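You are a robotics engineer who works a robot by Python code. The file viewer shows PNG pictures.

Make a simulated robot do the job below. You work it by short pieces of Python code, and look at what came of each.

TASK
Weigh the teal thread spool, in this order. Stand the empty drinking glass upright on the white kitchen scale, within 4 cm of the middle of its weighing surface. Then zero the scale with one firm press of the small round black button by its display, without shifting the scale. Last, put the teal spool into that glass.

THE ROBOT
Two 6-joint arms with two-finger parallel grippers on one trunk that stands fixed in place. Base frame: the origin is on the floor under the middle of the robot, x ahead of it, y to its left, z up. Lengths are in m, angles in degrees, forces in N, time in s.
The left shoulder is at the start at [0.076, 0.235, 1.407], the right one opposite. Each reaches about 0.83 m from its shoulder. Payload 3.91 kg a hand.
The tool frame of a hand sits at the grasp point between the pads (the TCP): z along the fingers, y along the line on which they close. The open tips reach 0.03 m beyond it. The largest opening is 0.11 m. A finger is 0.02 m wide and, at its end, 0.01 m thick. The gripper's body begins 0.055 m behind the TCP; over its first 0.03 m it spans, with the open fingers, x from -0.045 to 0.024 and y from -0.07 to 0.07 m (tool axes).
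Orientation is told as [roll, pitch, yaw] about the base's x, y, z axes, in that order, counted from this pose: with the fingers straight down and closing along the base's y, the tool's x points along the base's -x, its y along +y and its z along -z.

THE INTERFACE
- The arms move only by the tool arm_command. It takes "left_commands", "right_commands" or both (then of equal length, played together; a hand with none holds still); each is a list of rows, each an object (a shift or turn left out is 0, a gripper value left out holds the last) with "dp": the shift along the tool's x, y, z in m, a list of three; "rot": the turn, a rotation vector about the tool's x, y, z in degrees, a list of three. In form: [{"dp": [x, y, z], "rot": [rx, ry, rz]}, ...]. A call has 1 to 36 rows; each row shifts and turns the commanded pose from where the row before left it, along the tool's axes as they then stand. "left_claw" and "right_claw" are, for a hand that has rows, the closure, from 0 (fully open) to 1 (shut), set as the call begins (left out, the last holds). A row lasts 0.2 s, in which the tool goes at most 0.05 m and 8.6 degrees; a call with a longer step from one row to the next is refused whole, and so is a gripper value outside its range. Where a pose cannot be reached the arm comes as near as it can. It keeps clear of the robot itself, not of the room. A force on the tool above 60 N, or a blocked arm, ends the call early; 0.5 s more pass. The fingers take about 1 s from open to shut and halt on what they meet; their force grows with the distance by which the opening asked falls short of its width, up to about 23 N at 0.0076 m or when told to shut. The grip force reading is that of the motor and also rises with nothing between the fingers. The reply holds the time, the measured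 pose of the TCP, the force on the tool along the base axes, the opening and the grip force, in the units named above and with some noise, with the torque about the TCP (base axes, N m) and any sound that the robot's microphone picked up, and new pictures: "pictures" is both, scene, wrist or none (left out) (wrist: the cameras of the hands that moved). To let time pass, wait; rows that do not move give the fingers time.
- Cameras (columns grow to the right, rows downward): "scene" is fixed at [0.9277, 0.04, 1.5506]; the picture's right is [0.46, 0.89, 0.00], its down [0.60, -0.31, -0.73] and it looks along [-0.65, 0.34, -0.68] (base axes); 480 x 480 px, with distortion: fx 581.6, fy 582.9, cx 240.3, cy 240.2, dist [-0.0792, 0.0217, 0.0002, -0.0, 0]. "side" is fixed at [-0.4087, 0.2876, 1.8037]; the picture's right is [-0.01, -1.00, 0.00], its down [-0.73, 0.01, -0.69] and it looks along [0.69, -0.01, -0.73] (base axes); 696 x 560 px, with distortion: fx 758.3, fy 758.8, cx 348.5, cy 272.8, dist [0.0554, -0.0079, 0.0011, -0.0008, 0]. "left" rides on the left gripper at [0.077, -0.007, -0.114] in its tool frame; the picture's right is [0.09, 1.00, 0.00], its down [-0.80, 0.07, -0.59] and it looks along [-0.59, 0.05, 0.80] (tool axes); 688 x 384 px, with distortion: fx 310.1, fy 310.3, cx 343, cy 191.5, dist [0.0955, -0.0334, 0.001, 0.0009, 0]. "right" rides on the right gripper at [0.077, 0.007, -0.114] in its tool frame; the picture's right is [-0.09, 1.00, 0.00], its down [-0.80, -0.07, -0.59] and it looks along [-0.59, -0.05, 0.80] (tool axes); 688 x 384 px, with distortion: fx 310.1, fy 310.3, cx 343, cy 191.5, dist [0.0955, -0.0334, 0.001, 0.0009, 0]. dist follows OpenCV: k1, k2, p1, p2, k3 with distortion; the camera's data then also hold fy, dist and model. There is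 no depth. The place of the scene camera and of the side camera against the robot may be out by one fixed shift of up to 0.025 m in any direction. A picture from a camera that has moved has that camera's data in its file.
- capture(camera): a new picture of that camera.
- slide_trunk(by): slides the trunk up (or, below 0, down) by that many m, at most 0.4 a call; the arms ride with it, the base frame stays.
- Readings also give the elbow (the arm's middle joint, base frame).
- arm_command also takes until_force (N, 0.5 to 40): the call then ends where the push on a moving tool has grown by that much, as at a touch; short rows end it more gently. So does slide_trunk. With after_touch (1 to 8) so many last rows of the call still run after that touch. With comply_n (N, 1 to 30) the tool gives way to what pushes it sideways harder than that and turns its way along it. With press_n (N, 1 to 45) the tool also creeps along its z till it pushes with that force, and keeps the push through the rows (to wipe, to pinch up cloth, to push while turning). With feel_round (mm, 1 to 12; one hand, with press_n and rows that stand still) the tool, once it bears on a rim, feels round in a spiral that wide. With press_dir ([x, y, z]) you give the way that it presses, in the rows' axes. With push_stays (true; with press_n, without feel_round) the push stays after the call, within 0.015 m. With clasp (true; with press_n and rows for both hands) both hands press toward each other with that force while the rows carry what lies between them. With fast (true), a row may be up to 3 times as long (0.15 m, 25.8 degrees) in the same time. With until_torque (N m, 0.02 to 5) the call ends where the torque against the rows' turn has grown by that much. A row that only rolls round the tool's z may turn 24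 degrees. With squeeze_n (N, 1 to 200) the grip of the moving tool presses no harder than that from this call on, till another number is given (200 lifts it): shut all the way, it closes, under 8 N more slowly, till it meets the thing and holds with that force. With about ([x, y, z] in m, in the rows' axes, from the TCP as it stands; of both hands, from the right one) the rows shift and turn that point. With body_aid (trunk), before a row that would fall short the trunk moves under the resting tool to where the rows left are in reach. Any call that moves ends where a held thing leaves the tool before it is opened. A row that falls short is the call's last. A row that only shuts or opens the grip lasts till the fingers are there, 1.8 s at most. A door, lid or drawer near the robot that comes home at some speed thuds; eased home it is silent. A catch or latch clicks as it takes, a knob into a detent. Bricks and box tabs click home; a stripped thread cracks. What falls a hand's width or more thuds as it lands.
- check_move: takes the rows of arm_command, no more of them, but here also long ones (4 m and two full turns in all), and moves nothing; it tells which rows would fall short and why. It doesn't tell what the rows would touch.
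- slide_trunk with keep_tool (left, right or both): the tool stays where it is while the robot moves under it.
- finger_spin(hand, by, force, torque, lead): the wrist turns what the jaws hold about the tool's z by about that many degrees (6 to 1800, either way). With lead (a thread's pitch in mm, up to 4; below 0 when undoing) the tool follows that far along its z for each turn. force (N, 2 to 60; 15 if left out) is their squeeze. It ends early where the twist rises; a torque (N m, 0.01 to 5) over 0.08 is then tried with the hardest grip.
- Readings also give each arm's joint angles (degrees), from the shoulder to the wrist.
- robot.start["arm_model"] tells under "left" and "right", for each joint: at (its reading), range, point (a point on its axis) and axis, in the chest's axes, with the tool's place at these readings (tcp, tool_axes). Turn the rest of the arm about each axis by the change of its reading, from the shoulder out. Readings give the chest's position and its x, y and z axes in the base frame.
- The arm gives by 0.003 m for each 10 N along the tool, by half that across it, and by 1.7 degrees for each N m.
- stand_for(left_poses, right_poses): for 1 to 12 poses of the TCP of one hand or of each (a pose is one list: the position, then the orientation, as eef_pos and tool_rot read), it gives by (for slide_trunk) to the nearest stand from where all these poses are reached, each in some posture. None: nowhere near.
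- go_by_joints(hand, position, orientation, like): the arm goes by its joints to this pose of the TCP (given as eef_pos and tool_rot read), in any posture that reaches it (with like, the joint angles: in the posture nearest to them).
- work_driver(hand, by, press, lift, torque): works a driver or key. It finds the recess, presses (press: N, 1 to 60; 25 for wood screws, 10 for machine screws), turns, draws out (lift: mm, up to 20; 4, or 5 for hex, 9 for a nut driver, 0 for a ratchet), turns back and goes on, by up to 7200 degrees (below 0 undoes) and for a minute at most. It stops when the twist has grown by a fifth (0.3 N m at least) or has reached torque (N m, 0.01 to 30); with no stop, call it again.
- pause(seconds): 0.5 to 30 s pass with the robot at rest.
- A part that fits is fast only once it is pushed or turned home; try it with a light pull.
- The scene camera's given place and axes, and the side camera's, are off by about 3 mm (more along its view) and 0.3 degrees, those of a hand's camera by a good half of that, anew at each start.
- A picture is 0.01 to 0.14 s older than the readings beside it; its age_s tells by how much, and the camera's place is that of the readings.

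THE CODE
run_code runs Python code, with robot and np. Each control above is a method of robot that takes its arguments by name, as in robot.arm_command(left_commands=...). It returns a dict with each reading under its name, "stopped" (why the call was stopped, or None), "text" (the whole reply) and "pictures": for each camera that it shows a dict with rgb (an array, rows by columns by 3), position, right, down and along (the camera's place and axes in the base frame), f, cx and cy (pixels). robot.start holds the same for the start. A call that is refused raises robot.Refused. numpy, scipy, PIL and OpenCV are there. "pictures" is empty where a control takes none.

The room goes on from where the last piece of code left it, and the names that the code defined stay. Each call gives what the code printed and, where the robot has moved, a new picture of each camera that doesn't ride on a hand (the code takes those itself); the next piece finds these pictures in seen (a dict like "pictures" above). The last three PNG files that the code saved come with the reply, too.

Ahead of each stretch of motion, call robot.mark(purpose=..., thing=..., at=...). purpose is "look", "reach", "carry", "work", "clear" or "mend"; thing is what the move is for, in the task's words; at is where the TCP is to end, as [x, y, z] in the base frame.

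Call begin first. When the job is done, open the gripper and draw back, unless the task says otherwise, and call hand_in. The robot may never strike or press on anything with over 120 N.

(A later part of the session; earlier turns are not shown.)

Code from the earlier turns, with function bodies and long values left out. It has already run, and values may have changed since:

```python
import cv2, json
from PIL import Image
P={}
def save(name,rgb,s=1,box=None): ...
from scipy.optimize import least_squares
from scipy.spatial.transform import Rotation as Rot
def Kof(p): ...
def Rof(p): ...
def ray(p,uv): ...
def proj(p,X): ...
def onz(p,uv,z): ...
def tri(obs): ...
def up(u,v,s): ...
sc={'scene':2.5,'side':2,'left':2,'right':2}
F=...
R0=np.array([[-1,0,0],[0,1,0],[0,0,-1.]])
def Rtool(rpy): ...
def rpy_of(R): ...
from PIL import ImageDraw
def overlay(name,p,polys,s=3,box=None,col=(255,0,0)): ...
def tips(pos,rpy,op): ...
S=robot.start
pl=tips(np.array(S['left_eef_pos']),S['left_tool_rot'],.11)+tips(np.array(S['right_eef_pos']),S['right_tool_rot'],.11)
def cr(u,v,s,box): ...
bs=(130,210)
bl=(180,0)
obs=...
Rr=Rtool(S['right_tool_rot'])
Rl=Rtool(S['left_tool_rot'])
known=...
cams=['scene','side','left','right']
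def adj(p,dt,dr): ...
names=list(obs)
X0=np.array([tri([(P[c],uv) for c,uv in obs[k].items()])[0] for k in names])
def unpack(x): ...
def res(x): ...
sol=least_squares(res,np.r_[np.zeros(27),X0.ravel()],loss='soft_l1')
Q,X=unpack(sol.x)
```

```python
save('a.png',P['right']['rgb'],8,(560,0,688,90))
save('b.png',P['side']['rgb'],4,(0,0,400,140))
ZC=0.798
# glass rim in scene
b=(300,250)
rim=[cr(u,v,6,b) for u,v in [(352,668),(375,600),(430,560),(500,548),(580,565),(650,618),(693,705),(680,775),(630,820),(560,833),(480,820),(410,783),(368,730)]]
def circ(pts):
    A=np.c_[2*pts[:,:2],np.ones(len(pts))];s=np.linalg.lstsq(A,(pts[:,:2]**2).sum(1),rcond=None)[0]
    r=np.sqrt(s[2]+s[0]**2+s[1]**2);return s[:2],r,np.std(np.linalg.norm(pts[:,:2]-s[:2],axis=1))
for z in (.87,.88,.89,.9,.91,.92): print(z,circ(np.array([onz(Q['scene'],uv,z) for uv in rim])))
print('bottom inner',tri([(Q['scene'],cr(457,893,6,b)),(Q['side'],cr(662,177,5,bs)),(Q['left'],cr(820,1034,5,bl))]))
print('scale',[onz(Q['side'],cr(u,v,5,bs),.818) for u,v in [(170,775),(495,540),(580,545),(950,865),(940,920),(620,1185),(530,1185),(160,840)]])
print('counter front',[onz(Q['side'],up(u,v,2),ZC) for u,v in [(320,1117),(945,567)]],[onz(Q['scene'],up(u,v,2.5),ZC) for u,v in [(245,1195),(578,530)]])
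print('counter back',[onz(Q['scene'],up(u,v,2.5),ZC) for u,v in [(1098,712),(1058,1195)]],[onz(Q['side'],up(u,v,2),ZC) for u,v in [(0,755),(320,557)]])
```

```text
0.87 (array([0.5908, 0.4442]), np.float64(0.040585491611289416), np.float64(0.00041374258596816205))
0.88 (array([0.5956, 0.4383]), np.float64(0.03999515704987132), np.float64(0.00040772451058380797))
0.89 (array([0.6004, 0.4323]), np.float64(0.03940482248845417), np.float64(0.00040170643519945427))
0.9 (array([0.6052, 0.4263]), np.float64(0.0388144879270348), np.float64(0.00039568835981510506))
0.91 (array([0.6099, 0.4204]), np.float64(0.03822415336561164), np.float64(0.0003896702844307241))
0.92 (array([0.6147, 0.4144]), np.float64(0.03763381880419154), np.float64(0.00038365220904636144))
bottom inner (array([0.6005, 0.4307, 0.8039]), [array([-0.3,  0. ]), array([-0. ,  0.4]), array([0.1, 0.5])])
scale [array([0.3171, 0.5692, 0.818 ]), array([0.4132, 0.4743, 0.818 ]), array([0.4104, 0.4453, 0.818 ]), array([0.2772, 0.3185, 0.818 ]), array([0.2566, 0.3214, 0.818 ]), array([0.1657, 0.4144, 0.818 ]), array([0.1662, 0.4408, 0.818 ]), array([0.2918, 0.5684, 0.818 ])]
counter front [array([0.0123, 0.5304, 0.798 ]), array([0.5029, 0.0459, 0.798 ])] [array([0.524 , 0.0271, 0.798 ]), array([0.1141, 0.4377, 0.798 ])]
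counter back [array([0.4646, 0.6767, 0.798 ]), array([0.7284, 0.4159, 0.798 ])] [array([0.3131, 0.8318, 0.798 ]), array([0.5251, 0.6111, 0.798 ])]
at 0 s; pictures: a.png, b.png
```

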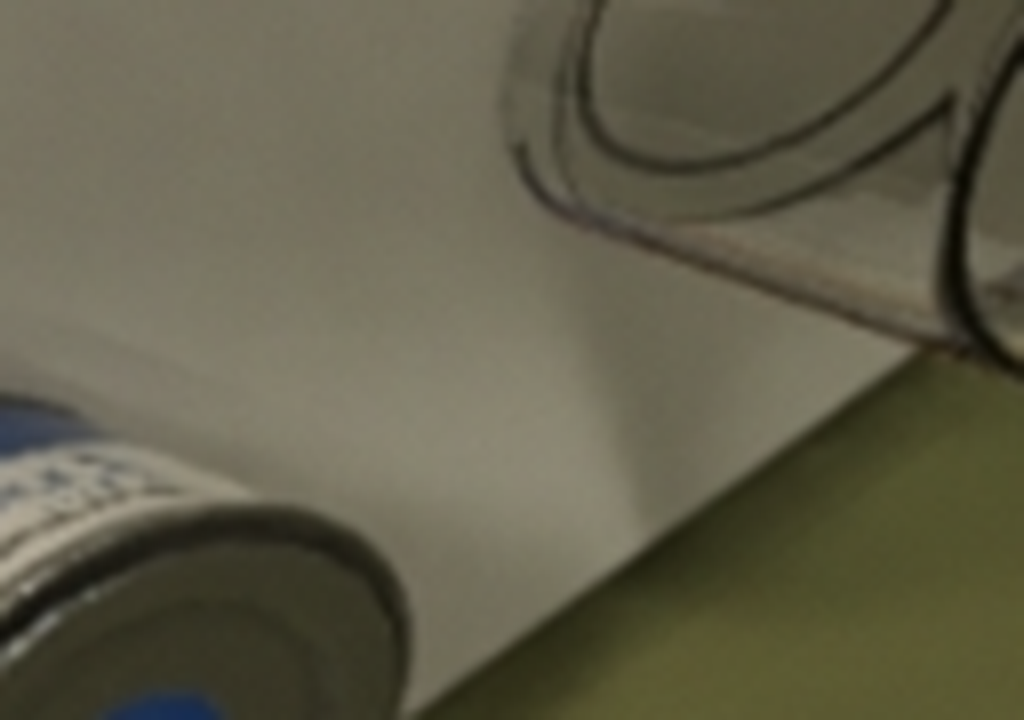

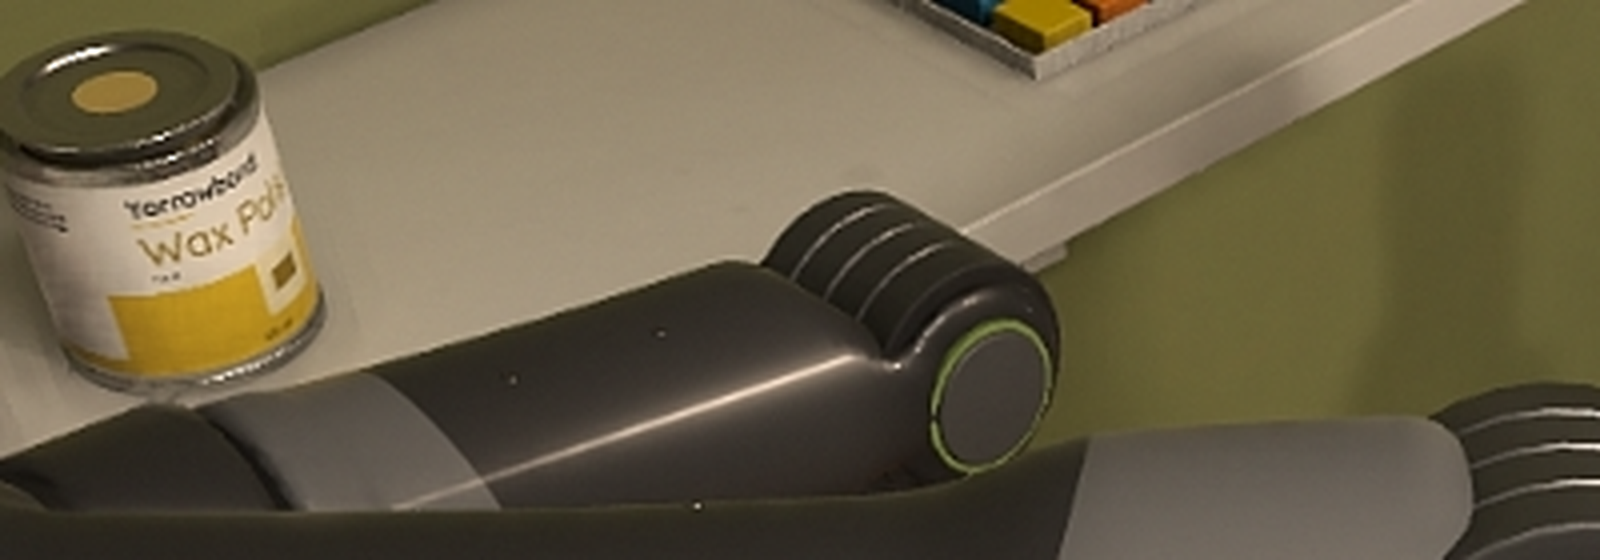

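```python
U=np.array([.709,-.705,0]);U/=np.linalg.norm(U);N=np.array([-U[1],U[0],0]);Z=np.array([0,0,1.])
def un(p): return np.array([p@U,p@N,p[2]])
def xy(u,n,z): return U*u+N*n+Z*z
print('paint corner',tri([(Q['scene'],up(920,126,2.5)),(Q['side'],up(1036,60,4))]))
for z in (1.2,1.22,1.24,1.26,1.28,1.3,1.32):
    print(z,[un(onz(Q['scene'],up(u,v,2.5),z)) for u,v in [(583,538),(843,2),(1198,668)]],[un(onz(Q['side'],up(u,v,4),z)) for u,v in [(965,230),(1430,5),(440,2)]])
print('jug water',tri([(Q['scene'],cr(492,350,6,b)),(Q['side'],cr(430,235,5,bs)),(Q['left'],cr(1060,950,5,bl))]))
def cyl(c,r,z): 
    t=np.linspace(0,2*np.pi,60);return np.c_[c[0]+r*np.cos(t),c[1]+r*np.sin(t),np.full(60,z)]
G=np.array([.6005,.431])
pl=[cyl(G,.0393,.891),cyl(G,.035,.798)]
overlay('a.png',Q['right'],pl,8,(560,0,688,90))
overlay('b.png',Q['scene'],pl,6,(300,250,450,480))
overlay('c.png',Q['left'],pl,8,(300,130,460,250))
```

```text
paint corner (array([0.5108, 0.3862, 1.3159]), [array([-0.8,  0.6]), array([-0.5, -0.5])])
1.2 [array([0.2287, 0.5433, 1.2   ]), array([-0.3456,  0.5415,  1.2   ]), array([0.2307, 0.769 , 1.2   ])] [array([0.1239, 0.727 , 1.2   ]), array([0.3694, 0.7201, 1.2   ]), array([0.0872, 1.0115, 1.2   ])]
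1.22 [array([0.251 , 0.5505, 1.22  ]), array([-0.2912,  0.5488,  1.22  ]), array([0.2529, 0.7636, 1.22  ])] [array([0.1036, 0.7001, 1.22  ]), array([0.3411, 0.6934, 1.22  ]), array([0.0681, 0.9752, 1.22  ])]
1.24 [array([0.2733, 0.5578, 1.24  ]), array([-0.2368,  0.5561,  1.24  ]), array([0.2751, 0.7582, 1.24  ])] [array([0.0833, 0.6732, 1.24  ]), array([0.3128, 0.6667, 1.24  ]), array([0.049, 0.939, 1.24 ])]
1.26 [array([0.2956, 0.565 , 1.26  ]), array([-0.1823,  0.5635,  1.26  ]), array([0.2973, 0.7528, 1.26  ])] [array([0.063 , 0.6463, 1.26  ]), array([0.2844, 0.64  , 1.26  ]), array([0.0299, 0.9028, 1.26  ])]
1.28 [array([0.3179, 0.5722, 1.28  ]), array([-0.1279,  0.5708,  1.28  ]), array([0.3195, 0.7474, 1.28  ])] [array([0.0427, 0.6194, 1.28  ]), array([0.2561, 0.6134, 1.28  ]), array([0.0108, 0.8666, 1.28  ])]
1.3 [array([0.3402, 0.5795, 1.3   ]), array([-0.0735,  0.5782,  1.3   ]), array([0.3417, 0.7421, 1.3   ])] [array([0.0224, 0.5925, 1.3   ]), array([0.2277, 0.5867, 1.3   ]), array([-0.0083,  0.8303,  1.3   ])]
1.32 [array([0.3625, 0.5867, 1.32  ]), array([-0.019 ,  0.5855,  1.32  ]), array([0.3639, 0.7367, 1.32  ])] [array([0.0021, 0.5656, 1.32  ]), array([0.1994, 0.56  , 1.32  ]), array([-0.0274,  0.7941,  1.32  ])]
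jug water (array([0.5045, 0.4994, 0.872 ]), [array([-0.8,  0.2]), array([-0.3,  0.4]), array([0.3, 0.9])])
at 0 s; pictures: a.png, b.png, c.png
```

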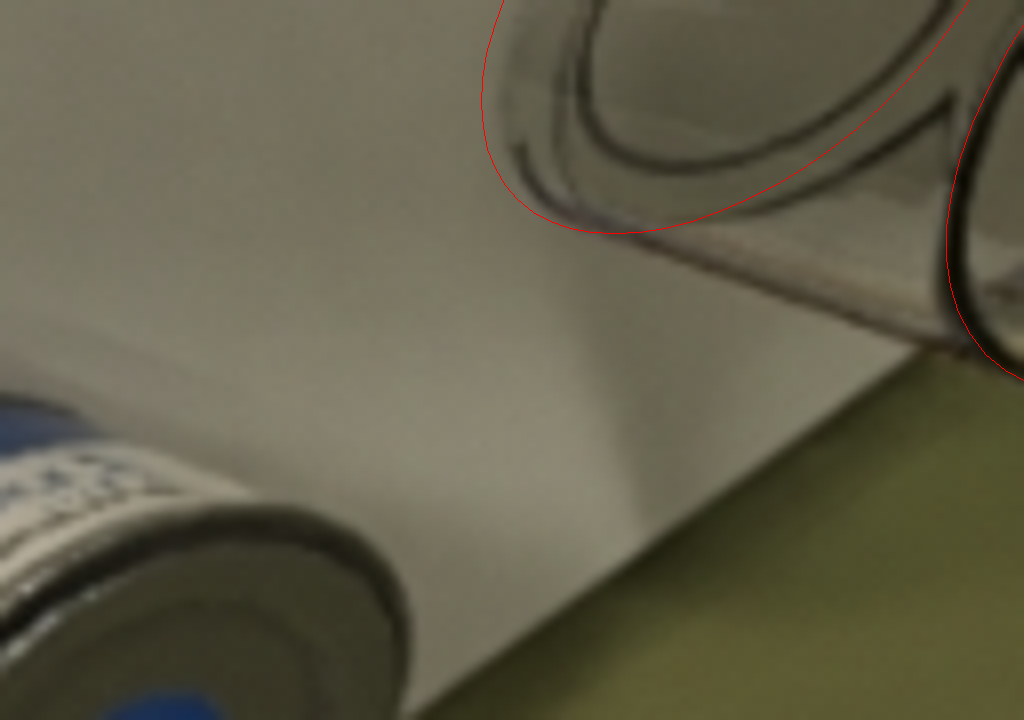

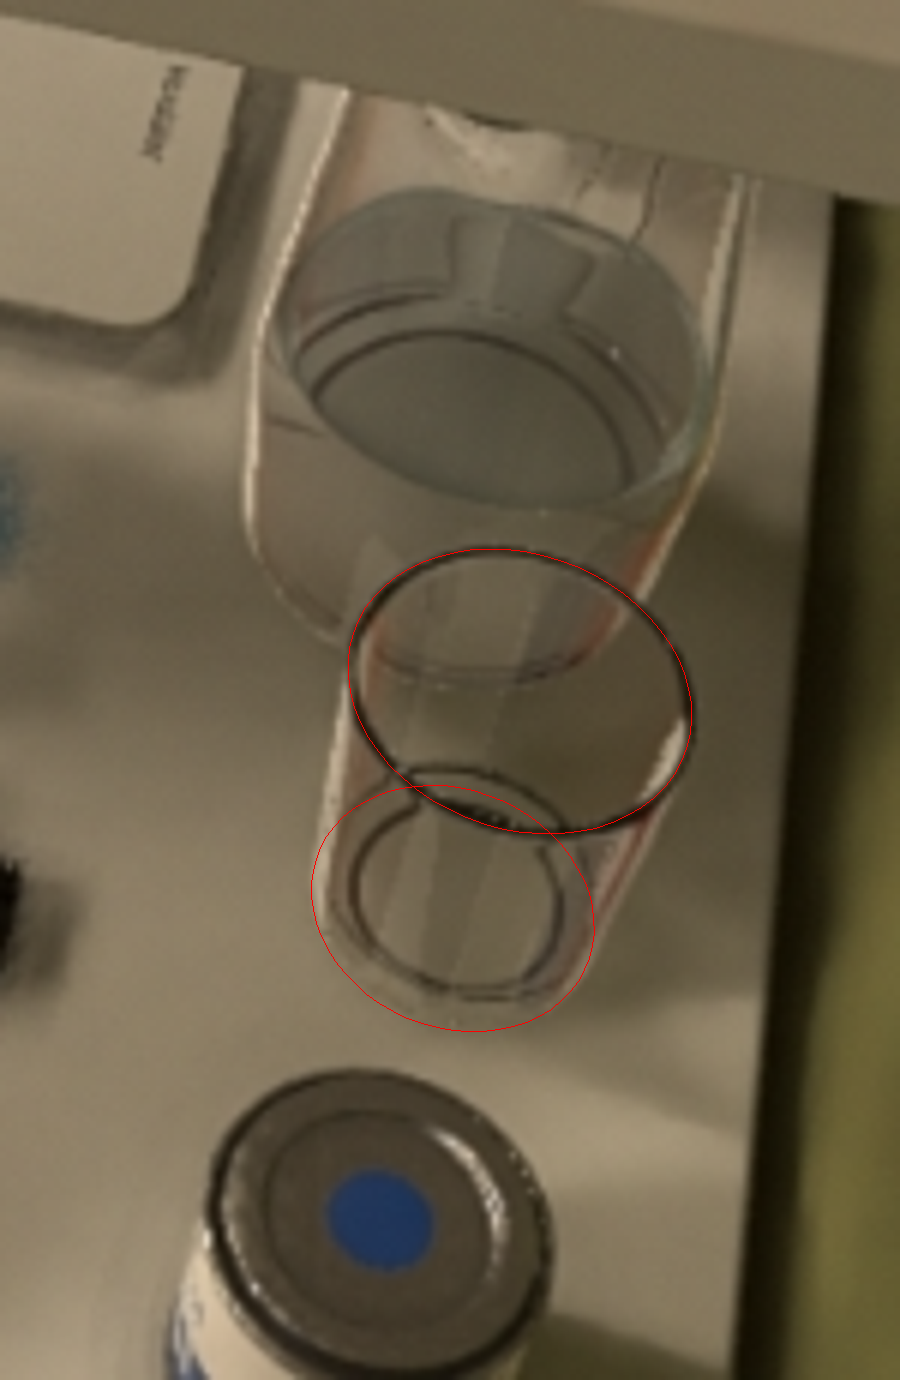

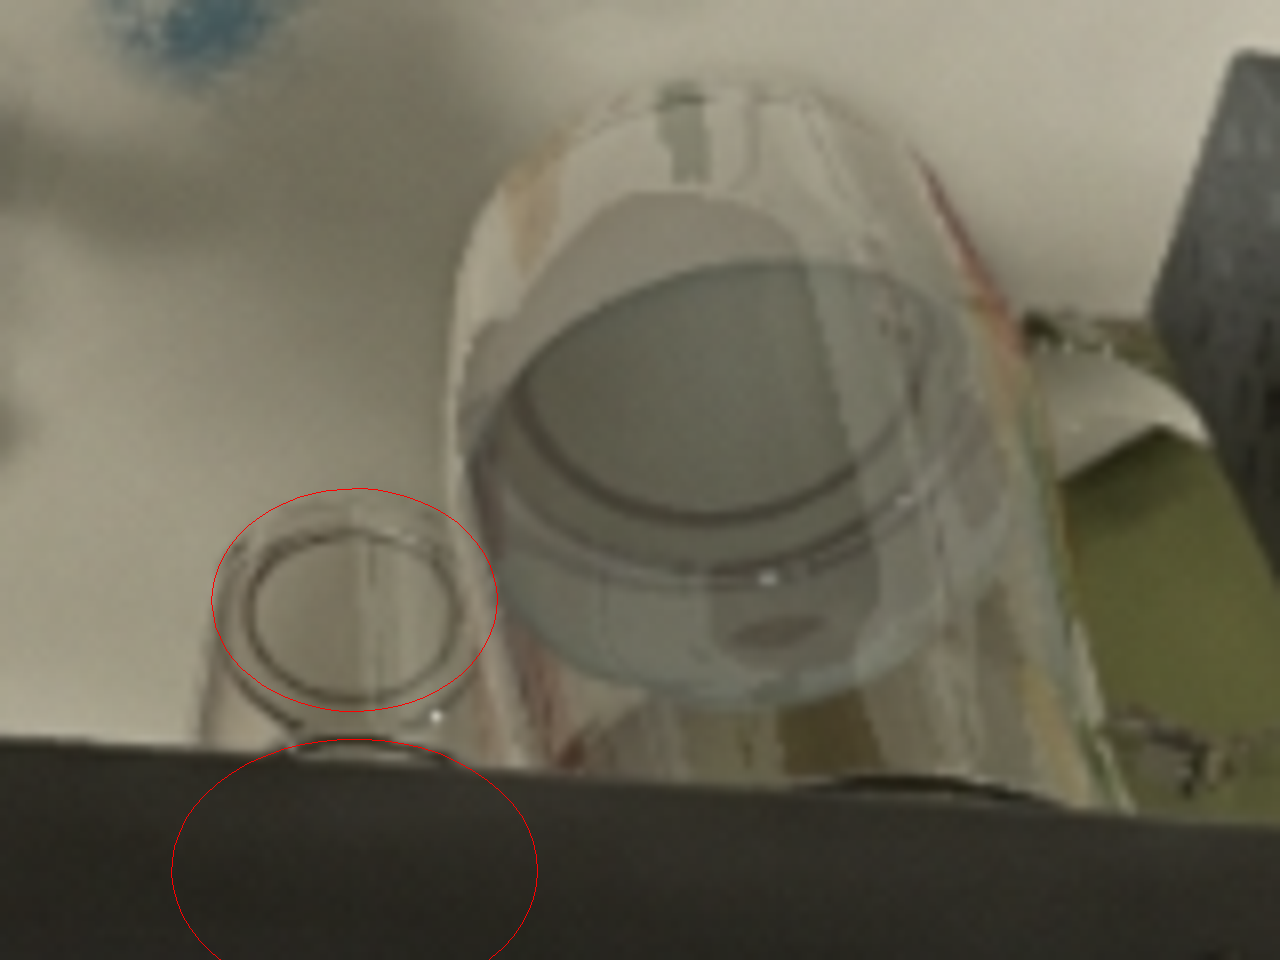

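```python
o,d=ray(Q['side'],up(1066,252,4))
for n in (.58,.6,.62,.65,.7,.8,.82): print(n,un(o+d*(n-o@N)/(d@N)))
print('shelf under',un(onz(Q['scene'],up(581,595,2.5),1.281)),un(onz(Q['scene'],up(581,595,2.5),1.286)))
J=np.array([.5045,.4994])
pl=[cyl(J,.06,.798),cyl(J,.064,.83),cyl(J,.062,.872),cyl(J,.056,.95),cyl(J,.05,.99)]
overlay('a.png',Q['side'],pl,6,(130,190,310,330))
overlay('b.png',Q['scene'],pl,6,(300,220,450,400))
overlay('c.png',Q['left'],pl,6,(320,120,500,280))
```

```text
0.58 [0.0518 0.58   1.2848]
0.6 [0.0681 0.6    1.2692]
0.62 [0.0843 0.62   1.2536]
0.65 [0.1087 0.65   1.2302]
0.7 [0.1493 0.7    1.1912]
0.8 [0.2305 0.8    1.1132]
0.82 [0.2467 0.82   1.0976]
shelf under [0.3426 0.5795 1.281 ] [0.3477 0.5812 1.286 ]
at 0 s; pictures: a.png, b.png, c.png
```

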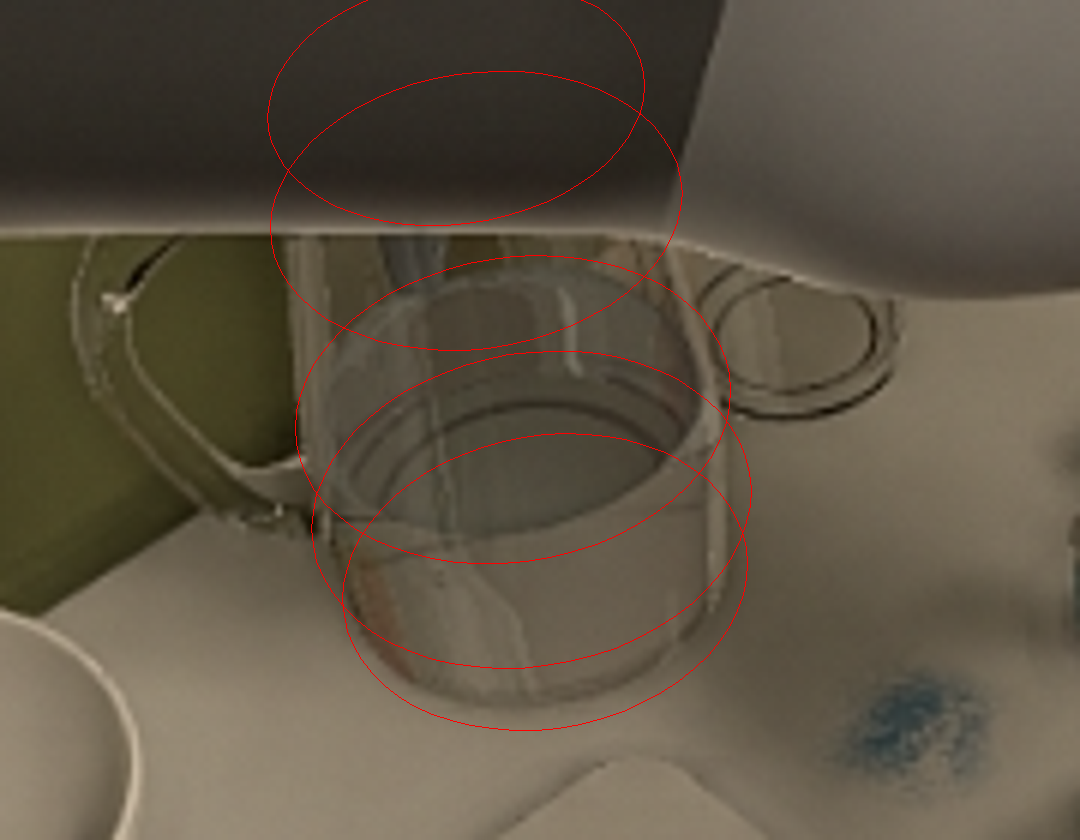

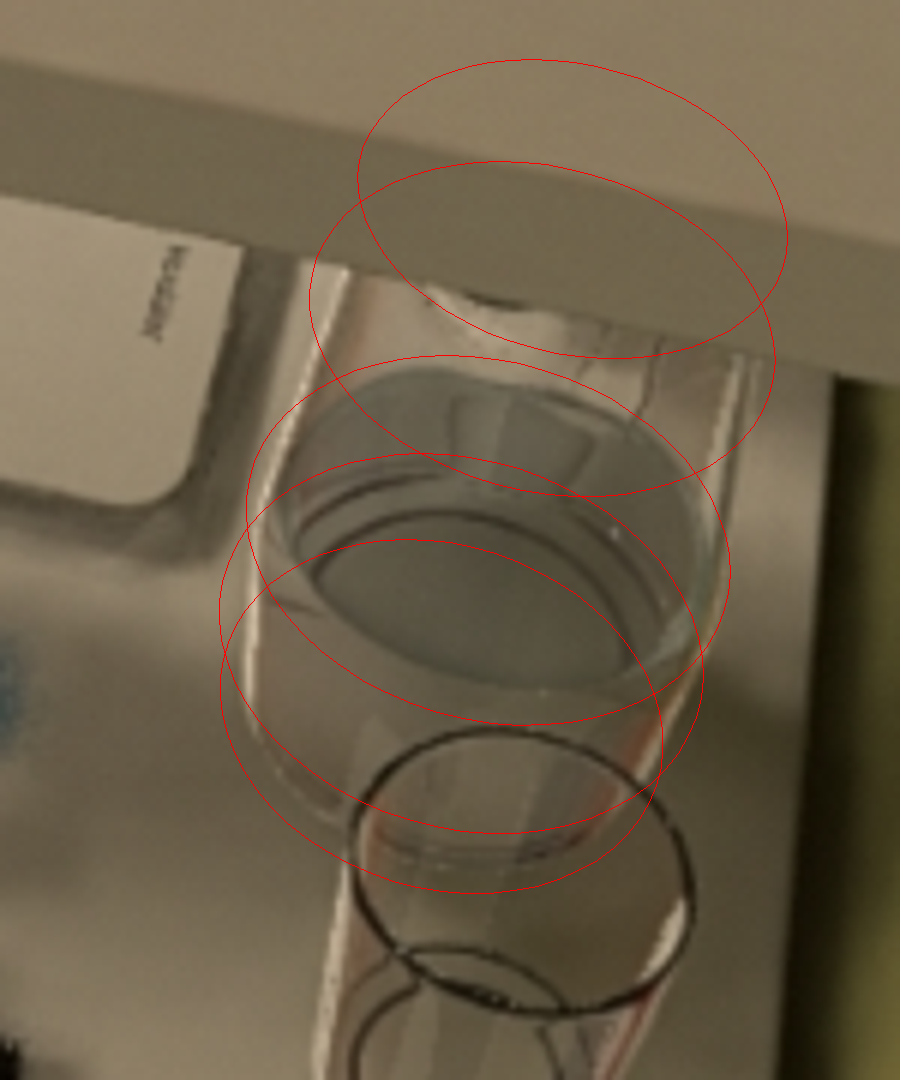

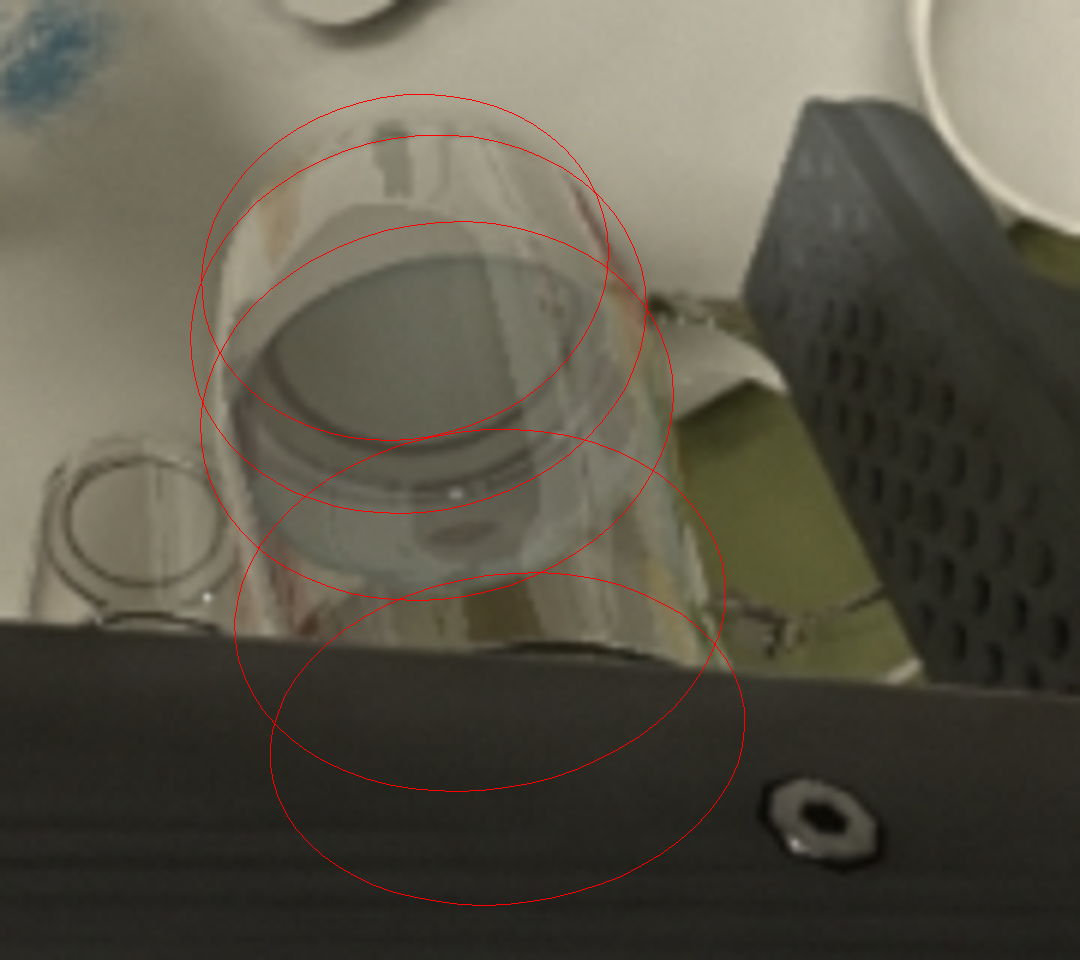

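```python
print('spout',onz(Q['scene'],cr(505,305,6,(300,220)),1.015))
AM=S['arm_model']; CH0=np.array(S['chest position']); CA=np.array(S['chest axes'])
def fk(side,q,ch):
    m=AM[side]; R=np.eye(3); t=np.zeros(3); pts=[]
    for i in range(7):
        p=np.array(m['point'][i]); a=np.array(m['axis'][i]); pts.append(R@p+t)
        if np.linalg.norm(a)<.5: continue
        Ri=Rot.from_rotvec(a/np.linalg.norm(a)*np.radians(q[i]-m['at'][i])).as_matrix()
        t=R@(p-Ri@p)+t; R=R@Ri
    tcp=R@np.array(m['tcp'])+t; T=R@np.array(m['tool_axes']).T
    return np.array(pts)@CA+ch, tcp@CA+ch, CA.T@T
for s_ in('left','right'):
    a,b_,c=fk(s_,AM[s_]['at'],CH0); print(a[3],b_,rpy_of(c))
idx=[0,1,3,4,5,6]
def ik(side,pos,R,ch,q0):
    lo=np.array(AM[side]['range'])[idx,0];hi=np.array(AM[side]['range'])[idx,1]
    def f(x):
        q=np.zeros(7);q[idx]=x;_,p,T=fk(side,q,ch)
        return np.r_[(p-pos)*10,Rot.from_matrix(T@R.T).as_rotvec()*2]
    s=least_squares(f,np.clip(np.array(q0)[idx],lo+.01,hi-.01),bounds=(lo,hi),x_scale=50,max_nfev=60)
    q=np.zeros(7);q[idx]=s.x;return q,np.linalg.norm(s.fun)
def Rg(az,tilt,spin=0):
    # fingers lean 'tilt' deg from straight down towards azimuth az; camera on top side when spin=180
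    return Rot.from_euler('z',az,degrees=True).as_matrix()@Rot.from_euler('y',-tilt,degrees=True).as_matrix()@R0@Rot.from_euler('z',spin,degrees=True).as_matrix()
print(Rg(90,45))
for dz in (-.2,-.3):
  for az in (90,105,120):
    for tilt in (0,20,35,50):
        q,e=ik('left',np.array([.601,.4315,.865]),Rg(az,tilt),CH0+[0,0,dz],[40,10,0,60,0,-90,0])
        pts,_,_=fk('left',q,CH0+[0,0,dz])
        print(dz,az,tilt,q.round(0),round(e,3),'elb',un(pts[3]),'wr',un(pts[5]))
```

```text
spout [0.5413 0.4457 1.015 ]
[0.0725 0.5859 1.4012] [0.2911 0.401  1.1604] [ 0.0859 -0.1203 -0.0115]
[ 0.3517 -0.0746  1.2358] [0.5935 0.049  1.1511] [ 0.0974 -0.1318 -0.0259]
[[-0.     -1.      0.    ]
 [-0.7071  0.      0.7071]
 [-0.7071  0.     -0.7071]]
-0.2 90 0 [  39.   32.    0.   63.   29. -105.   85.] 0.0 elb [-0.0556  0.5065  0.9989] wr [0.1219 0.7297 1.055 ]
-0.2 90 20 [  38.   25.    0.   68.    3. -106.   84.] 0.0 elb [-0.0283  0.4802  0.9751] wr [0.1677 0.6836 1.0435]
-0.2 90 35 [  37.   19.    0.   69.  -17. -104.   83.] 0.0 elb [-0.0065  0.4561  0.959 ] wr [0.1987 0.6524 1.0206]
-0.2 90 50 [  36.   14.    0.   66.  -37. -100.   83.] 0.0 elb [0.0122 0.4322 0.9467] wr [0.2245 0.6265 0.9871]
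-0.2 105 0 [  39.   32.    0.   63.   29. -105.  100.] 0.0 elb [-0.0556  0.5065  0.9989] wr [0.1219 0.7297 1.055 ]
-0.2 105 20 [  41.   25.    0.   63.    2. -109.   98.] 0.0 elb [-0.0146  0.4868  0.9872] wr [0.1781 0.6971 1.0436]
-0.2 105 35 [  42.   19.    0.   59.  -17. -108.   96.] 0.0 elb [0.0146 0.4692 0.9809] wr [0.2161 0.6749 1.0207]
-0.2 105 50 [  44.   14.    0.   52.  -36. -106.   96.] 0.0 elb [0.0401 0.4533 0.9791] wr [0.2477 0.6566 0.9872]
-0.2 120 0 [  39.   32.    0.   63.   29. -105.  115.] 0.0 elb [-0.0557  0.5065  0.9989] wr [0.1218 0.7297 1.055 ]
-0.2 120 20 [  44.   25.    0.   56.    3. -110.  112.] 0.0 elb [-0.003   0.4947  1.0015] wr [0.1846 0.7127 1.0436]
-0.2 120 35 [  48.   20.    0.   47.  -15. -111.  110.] 0.0 elb [0.0338 0.4844 1.009 ] wr [0.2271 0.7012 1.0207]
-0.2 120 50 [  53.   16.    0.   32.  -30. -108.  112.] 0.0 elb [0.0702 0.4774 1.0283] wr [0.2624 0.6916 0.9872]
-0.3 90 0 [  45.   37.    0.   70.   34. -115.   89.] 0.091 elb [-0.0595  0.5313  0.9349] wr [0.1167 0.7312 1.051 ]
-0.3 90 20 [  43.   29.    0.   75.    6. -115.   83.] 0.195 elb [-0.0275  0.5079  0.9087] wr [0.1632 0.6881 1.0338]
-0.3 90 35 [  42.   23.    0.   77.  -17. -115.   76.] 0.11 elb [-0.0005  0.4826  0.8882] wr [0.1988 0.6529 1.0136]
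-0.3 90 50 [  41.   17.    0.   77.  -37. -112.   72.] 0.0 elb [0.0183 0.4577 0.8713] wr [0.2245 0.6265 0.9871]
-0.3 105 0 [  45.   37.    0.   70.   34. -115.  104.] 0.091 elb [-0.0596  0.5313  0.9348] wr [0.1167 0.7312 1.0509]
-0.3 105 20 [  47.   29.    0.   67.    5. -115.   96.] 0.291 elb [-0.0115  0.5129  0.9223] wr [0.1758 0.7074 1.0298]
-0.3 105 35 [  48.   22.    0.   65.  -19. -115.   90.] 0.265 elb [0.022  0.4915 0.9106] wr [0.2204 0.6816 1.0054]
-0.3 105 50 [  47.   17.    0.   63.  -38. -115.   85.] 0.125 elb [0.0416 0.4706 0.8978] wr [0.2492 0.6571 0.9788]
-0.3 120 0 [  45.   37.    0.   70.   34. -115.  119.] 0.091 elb [-0.0596  0.5313  0.9348] wr [0.1166 0.7312 1.0509]
-0.3 120 20 [  52.   28.    0.   55.    4. -115.  109.] 0.356 elb [0.0099 0.5212 0.9475] wr [0.19   0.7346 1.028 ]
-0.3 120 35 [  59.   22.    0.   41.  -17. -115.  105.] 0.341 elb [0.0572 0.5104 0.9675] wr [0.2441 0.7299 1.005 ]
-0.3 120 50 [  61.   18.    0.   32.  -33. -115.  105.] 0.251 elb [0.0836 0.4974 0.9736] wr [0.2769 0.7145 0.9745]
at 0 s; pictures: none, as the robot has not moved
```

```python
def boxpts(x0,x1,y0,y1,z0,z1,st=.008):
    g=np.meshgrid(*[np.linspace(a,b,max(2,int(abs(b-a)/st)+1)) for a,b in((x0,x1),(y0,y1),(z0,z1))]);return np.c_[g[0].ravel(),g[1].ravel(),g[2].ravel()]
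def hand_pts(op):
    L=[]
    for s in(-1,1):
        L+=[boxpts(-.01,.01,s*op/2,s*(op/2+.01),.005,.03),boxpts(-.011,.011,s*op/2,s*(op/2+.016),-.055,.005)]
    L+=[boxpts(-.024,.024,-.07,.07,-.125,-.055),boxpts(-.048,-.024,-.022,.022,-.115,-.06),boxpts(.055,.10,-.03,.02,-.14,-.10)]
    return np.vstack(L)
def sd_cyl(p,c,r,z0,z1):
    a=np.linalg.norm(p[:,:2]-np.array(c)[:2],axis=1)-r;b=np.maximum(z0-p[:,2],p[:,2]-z1)
    return np.minimum(np.maximum(a,b),0)+np.hypot(np.maximum(a,0),np.maximum(b,0))
def sd_box(p,lo,hi):
    q=np.c_[p@U,p@N,p[:,2]];d=np.maximum(np.array(lo)-q,q-np.array(hi))
    return np.minimum(d.max(1),0)+np.linalg.norm(np.maximum(d,0),axis=1)
print('bowl',onz(Q['side'],up(210,655,2),.865),'beads',onz(Q['side'],up(196,790,2),.88))
BOWL=onz(Q['side'],up(210,655,2),.865);BEAD=onz(Q['side'],up(196,790,2),.88)
G=np.array([.601,.4315]);SP=np.array([.479,.3259])
OB={'jug':lambda p:sd_cyl(p,J,.058,.79,1.025),'spout':lambda p:sd_cyl(p,(.535,.455),.018,.98,1.025),
'can':lambda p:sd_cyl(p,(.6852,.3335),.041,.79,.873),'wall':lambda p:.812-p@N,
'shelf':lambda p:sd_box(p,(-.9,.58,1.28),(.35,.83,1.31)),'brk':lambda p:sd_box(p,(.22,.62,1.25),(.27,.83,1.29)),'brk2':lambda p:sd_box(p,(.22,.79,1.09),(.27,.83,1.29)),
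'counter':lambda p:sd_box(p,(-1,.385,0),(.43,.81,.83)),'bowl':lambda p:sd_cyl(p,BOWL,.085,.79,.88),'bead':lambda p:sd_cyl(p,BEAD,.045,.79,.9),
'glass':lambda p:sd_cyl(p,G,.040,.79,.891)}
def clear(pos,R,op,pts=None,skip=()):
    H=hand_pts(op)@R.T+pos; out={}
    caps=[(pos-R[:,2]*.135,pos-R[:,2]*.2,.048)]
    if pts is not None: caps+=[(pts[1],pts[3],.058),(pts[3],pts[5],.05)]
    for k,f in OB.items():
        if k in skip: continue
        d=f(H).min()
        for a,b,r in caps: d=min(d,f(a+np.linspace(0,1,25)[:,None]*(b-a)).min()-r)
        out[k]=d
    return out
def short(c,n=4): return {k:round(float(v),3) for k,v in sorted(c.items(),key=lambda x:x[1])[:n]}
ch=CH0+[0,0,-.14]
for az in (90,100,110):
    for tilt in (20,30,40):
        pos=np.r_[G,.868];R=Rg(az,tilt)
        q,e=ik('left',pos,R,ch,[40,10,0,60,0,-90,0]);pts,_,_=fk('left',q,ch)
        print(az,tilt,q.round(0),round(e,3),short(clear(pos,R,.104,pts),6))
SC=np.array([.2885,.444,0])+.01*N
for az in (0,30,45,60,80,100):
    pos=np.r_[SC[:2],.889];R=Rg(az,30)
    q,e=ik('left',pos,R,ch,[-14,70,0,130,40,-80,44]);pts,_,_=fk('left',q,ch)
    print('place',az,q.round(0),round(e,3),pts[3],short(clear(pos,R,.104,pts)))
for nm,pos in (('btn',np.array([.268,.3454,.85])),('spool',np.r_[SP,.843]),('in',np.r_[SC[:2],.872]),('over',np.r_[SC[:2],.98])):
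  for az in (45,80):
    R=Rg(az,0);q,e=ik('left',pos,R,ch,[-14,70,0,130,40,-80,44]);pts,_,_=fk('left',q,ch)
    print(nm,az,q.round(0),round(e,3),pts[3],short(clear(pos,R,.03,pts)))
```

```text
bowl [0.3578 0.6599 0.865 ] beads [0.2194 0.638  0.88  ]
90 20 [ 36.  23.   0.  61.   1. -97.  85.] 0.0 {'jug': 0.001, 'counter': 0.006, 'glass': 0.012, 'spout': 0.02, 'wall': 0.025, 'can': 0.042}
90 30 [ 36.  19.   0.  61. -12. -96.  86.] 0.0 {'jug': -0.002, 'counter': 0.007, 'glass': 0.012, 'wall': 0.022, 'can': 0.032, 'spout': 0.035}
90 40 [ 36.  15.   0.  59. -25. -94.  87.] 0.0 {'jug': -0.004, 'counter': 0.009, 'glass': 0.012, 'wall': 0.019, 'can': 0.022, 'spout': 0.045}
100 20 [ 39.  22.   0.  57.   1. -99.  94.] 0.0 {'counter': 0.006, 'jug': 0.009, 'glass': 0.012, 'wall': 0.02, 'spout': 0.027, 'can': 0.048}
100 30 [ 39.  19.   0.  55. -12. -98.  95.] 0.0 {'jug': 0.006, 'counter': 0.007, 'glass': 0.012, 'wall': 0.018, 'can': 0.032, 'spout': 0.038}
100 40 [ 40.  15.   0.  51. -25. -97.  96.] 0.0 {'jug': 0.003, 'counter': 0.009, 'can': 0.009, 'glass': 0.012, 'wall': 0.016, 'spout': 0.048}
110 20 [  41.   22.    0.   52.    1. -100.  104.] 0.0 {'counter': 0.006, 'glass': 0.012, 'wall': 0.016, 'jug': 0.019, 'spout': 0.027, 'brk2': 0.054}
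110 30 [  43.   19.    0.   48.  -11. -100.  104.] 0.0 {'counter': 0.007, 'glass': 0.012, 'jug': 0.015, 'wall': 0.016, 'can': 0.032, 'spout': 0.04}
110 40 [ 45.  16.   0.  41. -23. -99. 106.] 0.0 {'can': 0.007, 'counter': 0.009, 'glass': 0.012, 'jug': 0.012, 'wall': 0.015, 'spout': 0.052}
place 0 [-39.  66.   0. 125.  35. -44.  34.] 0.0 [-0.0508  0.5466  1.1639] {'counter': 0.028, 'bowl': 0.065, 'bead': 0.079, 'jug': 0.127}
place 30 [-32.  53.   0. 131.  20. -69.  59.] 0.0 [-0.0561  0.5072  1.0878] {'counter': 0.028, 'bowl': 0.076, 'bead': 0.088, 'jug': 0.123}
place 45 [-27.  46.   0. 131.  14. -82.  68.] 0.0 [-0.0452  0.4819  1.0483] {'counter': 0.028, 'bowl': 0.088, 'bead': 0.09, 'jug': 0.108}
place 60 [-22.  40.   0. 131.   9. -95.  76.] 0.0 [-0.026   0.4579  1.0154] {'counter': 0.028, 'bead': 0.095, 'jug': 0.097, 'bowl': 0.103}
place 80 [ -15.   35.    0.  128.    4. -108.   89.] 0.0 [0.0069 0.4348 0.9866] {'counter': 0.028, 'jug': 0.09, 'bead': 0.109, 'bowl': 0.11}
place 100 [ -12.   35.    0.  124.    6. -115.  105.] 0.12 [0.0281 0.4339 0.9815] {'counter': 0.028, 'jug': 0.087, 'bowl': 0.09, 'bead': 0.129}
btn 45 [ -18.   30.    0.  129.   31. -107.   60.] 0.0 [-0.0078  0.4093  0.9739] {'counter': -0.01, 'jug': 0.173, 'bead': 0.182, 'bowl': 0.192}
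btn 80 [ -18.   30.    0.  129.   31. -107.   95.] 0.0 [-0.0078  0.4093  0.9739] {'counter': -0.01, 'jug': 0.159, 'bowl': 0.195, 'bead': 0.199}
spool 45 [  16.   19.    0.   94.   20. -109.   51.] 0.0 [0.1998 0.346  0.9547] {'counter': -0.017, 'jug': 0.064, 'spout': 0.073, 'glass': 0.074}
spool 80 [  16.   19.    0.   94.   20. -109.   86.] 0.0 [0.1998 0.346  0.9548] {'counter': -0.017, 'glass': 0.066, 'jug': 0.068, 'spout': 0.073}
in 45 [-18.  57.   0. 117.  54. -89.  63.] 0.0 [0.0155 0.5266 1.0809] {'counter': 0.012, 'bead': 0.087, 'bowl': 0.096, 'jug': 0.104}
in 80 [-18.  57.   0. 117.  54. -89.  98.] 0.0 [0.0155 0.5266 1.081 ] {'counter': 0.012, 'jug': 0.083, 'bowl': 0.098, 'bead': 0.109}
over 45 [-24.  90.   0. 127.  77. -71.  78.] 0.0 [0.057  0.5854 1.2679] {'shelf': 0.057, 'jug': 0.105, 'counter': 0.12, 'bowl': 0.133}
over 80 [-24.  90.   0. 127.  77. -71. 113.] 0.0 [0.0571 0.5854 1.268 ] {'shelf': 0.057, 'jug': 0.083, 'counter': 0.12, 'bowl': 0.14}
at 0 s; pictures: none, as the robot has not moved
```

```python
from scipy.interpolate import CubicSpline, PchipInterpolator
def path(wps,vmax=.035,wmax=6.5,nmin=4):
    # wps rows: x,y,z,az,tilt ; returns smooth, eased list of states
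    W=np.array(wps,float)
    seg=np.maximum(np.linalg.norm(np.diff(W[:,:3],axis=0),axis=1)/vmax,np.linalg.norm(np.diff(W[:,3:],axis=0),axis=1)/wmax)
    s=np.r_[0,np.cumsum(seg)]; f=PchipInterpolator(s,W) if len(W)>2 else (lambda t:W[0]+np.asarray(t)[:,None]/s[-1]*(W[1]-W[0]))
    D=f(np.linspace(0,s[-1],400))
    c=np.r_[0,np.cumsum(np.maximum(np.linalg.norm(np.diff(D[:,:3],axis=0),axis=1)/vmax,np.linalg.norm(np.diff(D[:,3:],axis=0),axis=1)/wmax))]
    n=max(nmin,int(np.ceil(c[-1]))+2)
    w=np.minimum(1,np.minimum(np.arange(n)+1,n-np.arange(n))/3.); t=np.cumsum(w)/w.sum()*c[-1]
    return np.array([np.interp(t,c,D[:,k]) for k in range(5)]).T
def rows_from(pos,R,states):
    rows=[]
    for st in states:
        p2=st[:3];R2=Rg(st[3],st[4])
        rows.append({'dp':(R.T@(p2-pos)).tolist(),'rot':Rot.from_matrix(R.T@R2).as_rotvec(degrees=True).tolist()})
        pos,R=p2,R2
    return rows
def simulate(states,q,ch,op,skip=(),extra=None):
    for st in states:
        R=Rg(st[3],st[4]);q,e=ik('left',st[:3],R,ch,q);pts,_,_=fk('left',q,ch)
        c=clear(st[:3],R,op,pts,skip)
        print(st.round(3),q.round(0),round(e,3),short(c,3), extra(st) if extra else '')
    return q
rp,_,_=fk('right',AM['right']['at'],ch)
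def sd_caps(p,a,b,r):
    t=np.clip((p-a)@(b-a)/((b-a)@(b-a)),0,1);return np.linalg.norm(p-a-t[:,None]*(b-a),axis=1)-r
OB['rightarm']=lambda p:np.minimum.reduce([sd_caps(p,rp[3],rp[5],.055),sd_caps(p,rp[5],rp[5]-[0,0,.2],.085),sd_caps(p,rp[1],rp[3],.06)])
AZ,TI=108,25
GP=np.r_[G,.868]; PRE=GP-Rg(AZ,TI)[:,2]*.09
p0=np.array(S['left_eef_pos'])+[0,0,-.14]
st1=path([[*p0,0,0],[.43,.315,1.005,45,10],[.57,.335,.98,92,22],[*PRE,AZ,TI]])
q=simulate(st1,AM['left']['at'],ch,.11)
st2=path([[*PRE,AZ,TI],[*GP,AZ,TI]],vmax=.018)
q=simulate(st2,q,ch,.104)
```

```text
[0.301 0.398 1.018 2.021 0.418] [ -9.  82.   0. 136.  78. -89.  45.] 0.0 {'shelf': 0.058, 'jug': 0.128, 'counter': 0.158} 
[0.313 0.386 1.017 6.06  1.263] [  -3.   72.    0.  136.   74. -100.   50.] 0.0 {'shelf': 0.061, 'jug': 0.125, 'counter': 0.157} 
[ 0.332  0.368  1.016 12.114  2.552] [   4.   61.    0.  136.   69. -112.   55.] 0.0 {'shelf': 0.065, 'jug': 0.121, 'counter': 0.155} 
[ 0.35   0.352  1.014 18.163  3.866] [   7.   55.    0.  135.   65. -115.   60.] 0.083 {'shelf': 0.068, 'jug': 0.119, 'bead': 0.139} 
[ 0.368  0.338  1.012 24.207  5.205] [   8.   52.    0.  134.   62. -115.   64.] 0.193 {'shelf': 0.071, 'jug': 0.117, 'bead': 0.13} 
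[ 0.386  0.327  1.01  30.245  6.567] [   9.   48.    0.  133.   58. -115.   68.] 0.292 {'shelf': 0.071, 'jug': 0.116, 'bead': 0.123} 
[ 0.404  0.32   1.008 36.278  7.953] [  11.   45.    0.  131.   54. -115.   71.] 0.376 {'shelf': 0.071, 'jug': 0.114, 'bead': 0.12} 
[ 0.422  0.315  1.006 42.305  9.362] [  12.   41.    0.  129.   49. -115.   73.] 0.442 {'shelf': 0.071, 'jug': 0.111, 'bead': 0.12} 
[ 0.44   0.315  1.004 48.324 10.807] [  14.   38.    0.  126.   43. -115.   74.] 0.489 {'shelf': 0.068, 'jug': 0.107, 'counter': 0.116} 
[ 0.458  0.316  1.001 54.322 12.339] [  15.   34.    0.  122.   36. -115.   75.] 0.527 {'shelf': 0.064, 'jug': 0.102, 'counter': 0.105} 
[ 0.476  0.317  0.999 60.303 13.933] [  17.   29.    0.  119.   27. -115.   75.] 0.552 {'shelf': 0.061, 'counter': 0.094, 'jug': 0.097} 
[ 0.494  0.319  0.997 66.277 15.554] [  20.   23.    0.  114.   14. -115.   73.] 0.555 {'shelf': 0.058, 'counter': 0.083, 'brk': 0.088} 
[ 0.512  0.322  0.994 72.253 17.169] [  23.   16.    0.  109.   -0. -115.   72.] 0.528 {'shelf': 0.057, 'brk': 0.072, 'rightarm': 0.078} 
[ 0.53   0.325  0.99  78.239 18.743] [  27.   14.    0.  103.   -7. -115.   75.] 0.485 {'shelf': 0.057, 'brk': 0.058, 'rightarm': 0.062} 
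[ 0.548  0.329  0.986 84.245 20.242] [  30.   13.    0.   96.  -10. -115.   79.] 0.436 {'brk': 0.047, 'rightarm': 0.054, 'shelf': 0.059} 
[ 0.565  0.334  0.982 90.277 21.63 ] [  34.   13.    0.   89.  -11. -115.   85.] 0.379 {'brk': 0.042, 'rightarm': 0.056, 'shelf': 0.065} 
[ 0.582  0.344  0.974 96.339 22.882] [  38.   14.    0.   80.  -11. -115.   91.] 0.294 {'brk': 0.045, 'rightarm': 0.063, 'glass': 0.066} 
[  0.598   0.368   0.962 102.345  24.01 ] [  42.   17.    0.   70.   -9. -115.   96.] 0.14 {'glass': 0.049, 'brk': 0.057, 'can': 0.06} 
[  0.608   0.386   0.954 106.098  24.673] [  44.   19.    0.   65.   -7. -115.   99.] 0.015 {'glass': 0.04, 'wall': 0.042, 'brk2': 0.043} 
[  0.613   0.395   0.95  108.     25.   ] [  45.   19.    0.   61.   -7. -114.  101.] 0.0 {'wall': 0.031, 'brk2': 0.034, 'glass': 0.037} 
[  0.612   0.397   0.945 108.     25.   ] [  45.   20.    0.   61.   -7. -113.  101.] 0.0 {'glass': 0.031, 'wall': 0.033, 'brk2': 0.036} 
[  0.611   0.401   0.936 108.     25.   ] [  45.   20.    0.   60.   -7. -112.  101.] 0.0 {'glass': 0.023, 'wall': 0.031, 'brk2': 0.042} 
[  0.609   0.407   0.922 108.     25.   ] [  44.   20.    0.   59.   -6. -109.  101.] 0.0 {'glass': 0.014, 'wall': 0.028, 'jug': 0.04} 
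[  0.607   0.413   0.909 108.     25.   ] [  43.   20.    0.   57.   -6. -107.  101.] 0.0 {'glass': 0.012, 'wall': 0.025, 'jug': 0.034} 
[  0.605   0.419   0.895 108.     25.   ] [  42.   20.    0.   56.   -6. -105.  102.] 0.0 {'glass': 0.012, 'wall': 0.022, 'jug': 0.028} 
[  0.603   0.425   0.882 108.     25.   ] [  42.   20.    0.   54.   -6. -102.  102.] 0.0 {'glass': 0.012, 'wall': 0.019, 'counter': 0.02} 
[  0.602   0.429   0.873 108.     25.   ] [  41.   21.    0.   52.   -5. -101.  102.] 0.0 {'counter': 0.011, 'glass': 0.012, 'wall': 0.017} 
[  0.601   0.432   0.868 108.     25.   ] [  41.   21.    0.   51.   -5. -100.  102.] 0.0 {'counter': 0.007, 'glass': 0.012, 'jug': 0.015}
at 0 s; pictures: none, as the robot has not moved
```

```python
DZ=-.115
ch=CH0+[0,0,DZ]; rp,_,_=fk('right',AM['right']['at'],ch)
PRE=GP-Rg(AZ,TI)[:,2]*.08
p0=np.array(S['left_eef_pos'])+[0,0,DZ]
st1=path([[*p0,0,0],[.43,.345,.965,28,20],[.565,.35,.942,72,27],[*PRE,AZ,TI]])
q=simulate(st1,AM['left']['at'],ch,.11)
st2=path([[*PRE,AZ,TI],[*GP,AZ,TI]],vmax=.018)
q=simulate(st2,q,ch,.104)
```

```text
[0.304 0.4   1.038 1.465 1.506] [-10.  81.   0. 136.  76. -88.  44.] 0.0 {'shelf': 0.048, 'jug': 0.136, 'bowl': 0.172} 
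[0.321 0.39  1.026 4.485 4.504] [ -6.  70.   0. 136.  69. -97.  46.] 0.0 {'shelf': 0.057, 'jug': 0.124, 'counter': 0.165} 
[0.346 0.375 1.008 9.219 8.846] [  -1.   56.    0.  135.   57. -106.   46.] 0.0 {'shelf': 0.073, 'jug': 0.107, 'counter': 0.147} 
[ 0.371  0.362  0.992 14.233 12.861] [   1.   45.    0.  133.   44. -111.   44.] 0.0 {'shelf': 0.089, 'jug': 0.093, 'counter': 0.131} 
[ 0.395  0.352  0.978 19.606 16.376] [   4.   35.    0.  130.   31. -113.   41.] 0.0 {'jug': 0.082, 'shelf': 0.102, 'counter': 0.117} 
[ 0.42   0.346  0.968 25.4   19.137] [   6.   28.    0.  127.   21. -113.   40.] 0.0 {'jug': 0.071, 'counter': 0.098, 'shelf': 0.111} 
[ 0.444  0.345  0.962 31.551 20.981] [   8.   24.    0.  122.   13. -112.   41.] 0.0 {'jug': 0.06, 'counter': 0.09, 'spout': 0.097} 
[ 0.467  0.345  0.957 37.782 22.546] [  11.   20.    0.  118.    6. -111.   43.] 0.0 {'jug': 0.051, 'spout': 0.085, 'counter': 0.086} 
[ 0.489  0.346  0.952 44.059 23.916] [  14.   17.    0.  113.    1. -110.   46.] 0.0 {'jug': 0.045, 'spout': 0.075, 'counter': 0.086} 
[ 0.51   0.346  0.949 50.378 25.073] [  18.   15.    0.  107.   -4. -109.   50.] 0.0 {'jug': 0.042, 'spout': 0.068, 'glass': 0.077} 
[ 0.529  0.347  0.946 56.736 25.993] [  21.   14.    0.  102.   -8. -108.   55.] 0.0 {'jug': 0.042, 'spout': 0.065, 'glass': 0.065} 
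[ 0.546  0.348  0.944 63.127 26.641] [  24.   13.    0.   96.  -12. -108.   60.] 0.0 {'jug': 0.044, 'can': 0.055, 'glass': 0.057} 
[ 0.56   0.349  0.942 69.543 26.971] [  27.   12.    0.   91.  -14. -108.   66.] 0.0 {'can': 0.044, 'jug': 0.048, 'glass': 0.051} 
[ 0.572  0.352  0.942 75.967 26.991] [  30.   12.    0.   86.  -14. -109.   72.] 0.0 {'can': 0.038, 'glass': 0.047, 'jug': 0.053} 
[ 0.583  0.357  0.941 82.391 26.917] [  33.   13.    0.   80.  -14. -109.   78.] 0.0 {'can': 0.037, 'glass': 0.042, 'jug': 0.055} 
[ 0.592  0.365  0.941 88.813 26.728] [  36.   14.    0.   74.  -13. -109.   84.] 0.0 {'can': 0.037, 'glass': 0.037, 'jug': 0.055} 
[ 0.601  0.376  0.941 95.228 26.375] [  39.   16.    0.   69.  -12. -109.   90.] 0.0 {'glass': 0.034, 'can': 0.039, 'jug': 0.054} 
[  0.607   0.387   0.941 101.628  25.814] [  42.   17.    0.   63.  -10. -109.   96.] 0.0 {'glass': 0.031, 'wall': 0.043, 'can': 0.048} 
[  0.61    0.395   0.941 105.88   25.302] [  43.   18.    0.   59.   -8. -109.  100.] 0.0 {'glass': 0.03, 'wall': 0.034, 'brk2': 0.043} 
[  0.611   0.399   0.941 108.     25.   ] [  44.   19.    0.   57.   -7. -108.  102.] 0.0 {'wall': 0.029, 'glass': 0.029, 'brk2': 0.039} 
[  0.611   0.401   0.936 108.     25.   ] [  44.   19.    0.   57.   -7. -108.  102.] 0.0 {'glass': 0.023, 'wall': 0.031, 'brk2': 0.042} 
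[  0.609   0.406   0.926 108.     25.   ] [  43.   19.    0.   56.   -7. -106.  102.] 0.0 {'glass': 0.016, 'wall': 0.029, 'jug': 0.042} 
[  0.607   0.412   0.912 108.     25.   ] [  43.   19.    0.   54.   -7. -103.  102.] 0.0 {'glass': 0.012, 'wall': 0.025, 'jug': 0.035} 
[  0.605   0.419   0.897 108.     25.   ] [  42.   19.    0.   52.   -6. -101.  103.] 0.0 {'glass': 0.012, 'wall': 0.022, 'jug': 0.029} 
[  0.603   0.425   0.883 108.     25.   ] [ 42.  20.   0.  49.  -6. -98. 103.] 0.0 {'glass': 0.012, 'wall': 0.019, 'counter': 0.021} 
[  0.602   0.429   0.873 108.     25.   ] [ 42.  20.   0.  47.  -6. -96. 103.] 0.0 {'counter': 0.011, 'glass': 0.012, 'wall': 0.017} 
[  0.601   0.432   0.868 108.     25.   ] [ 42.  20.   0.  46.  -6. -95. 103.] 0.0 {'counter': 0.007, 'glass': 0.012, 'jug': 0.015}
at 0 s; pictures: none, as the robot has not moved
```

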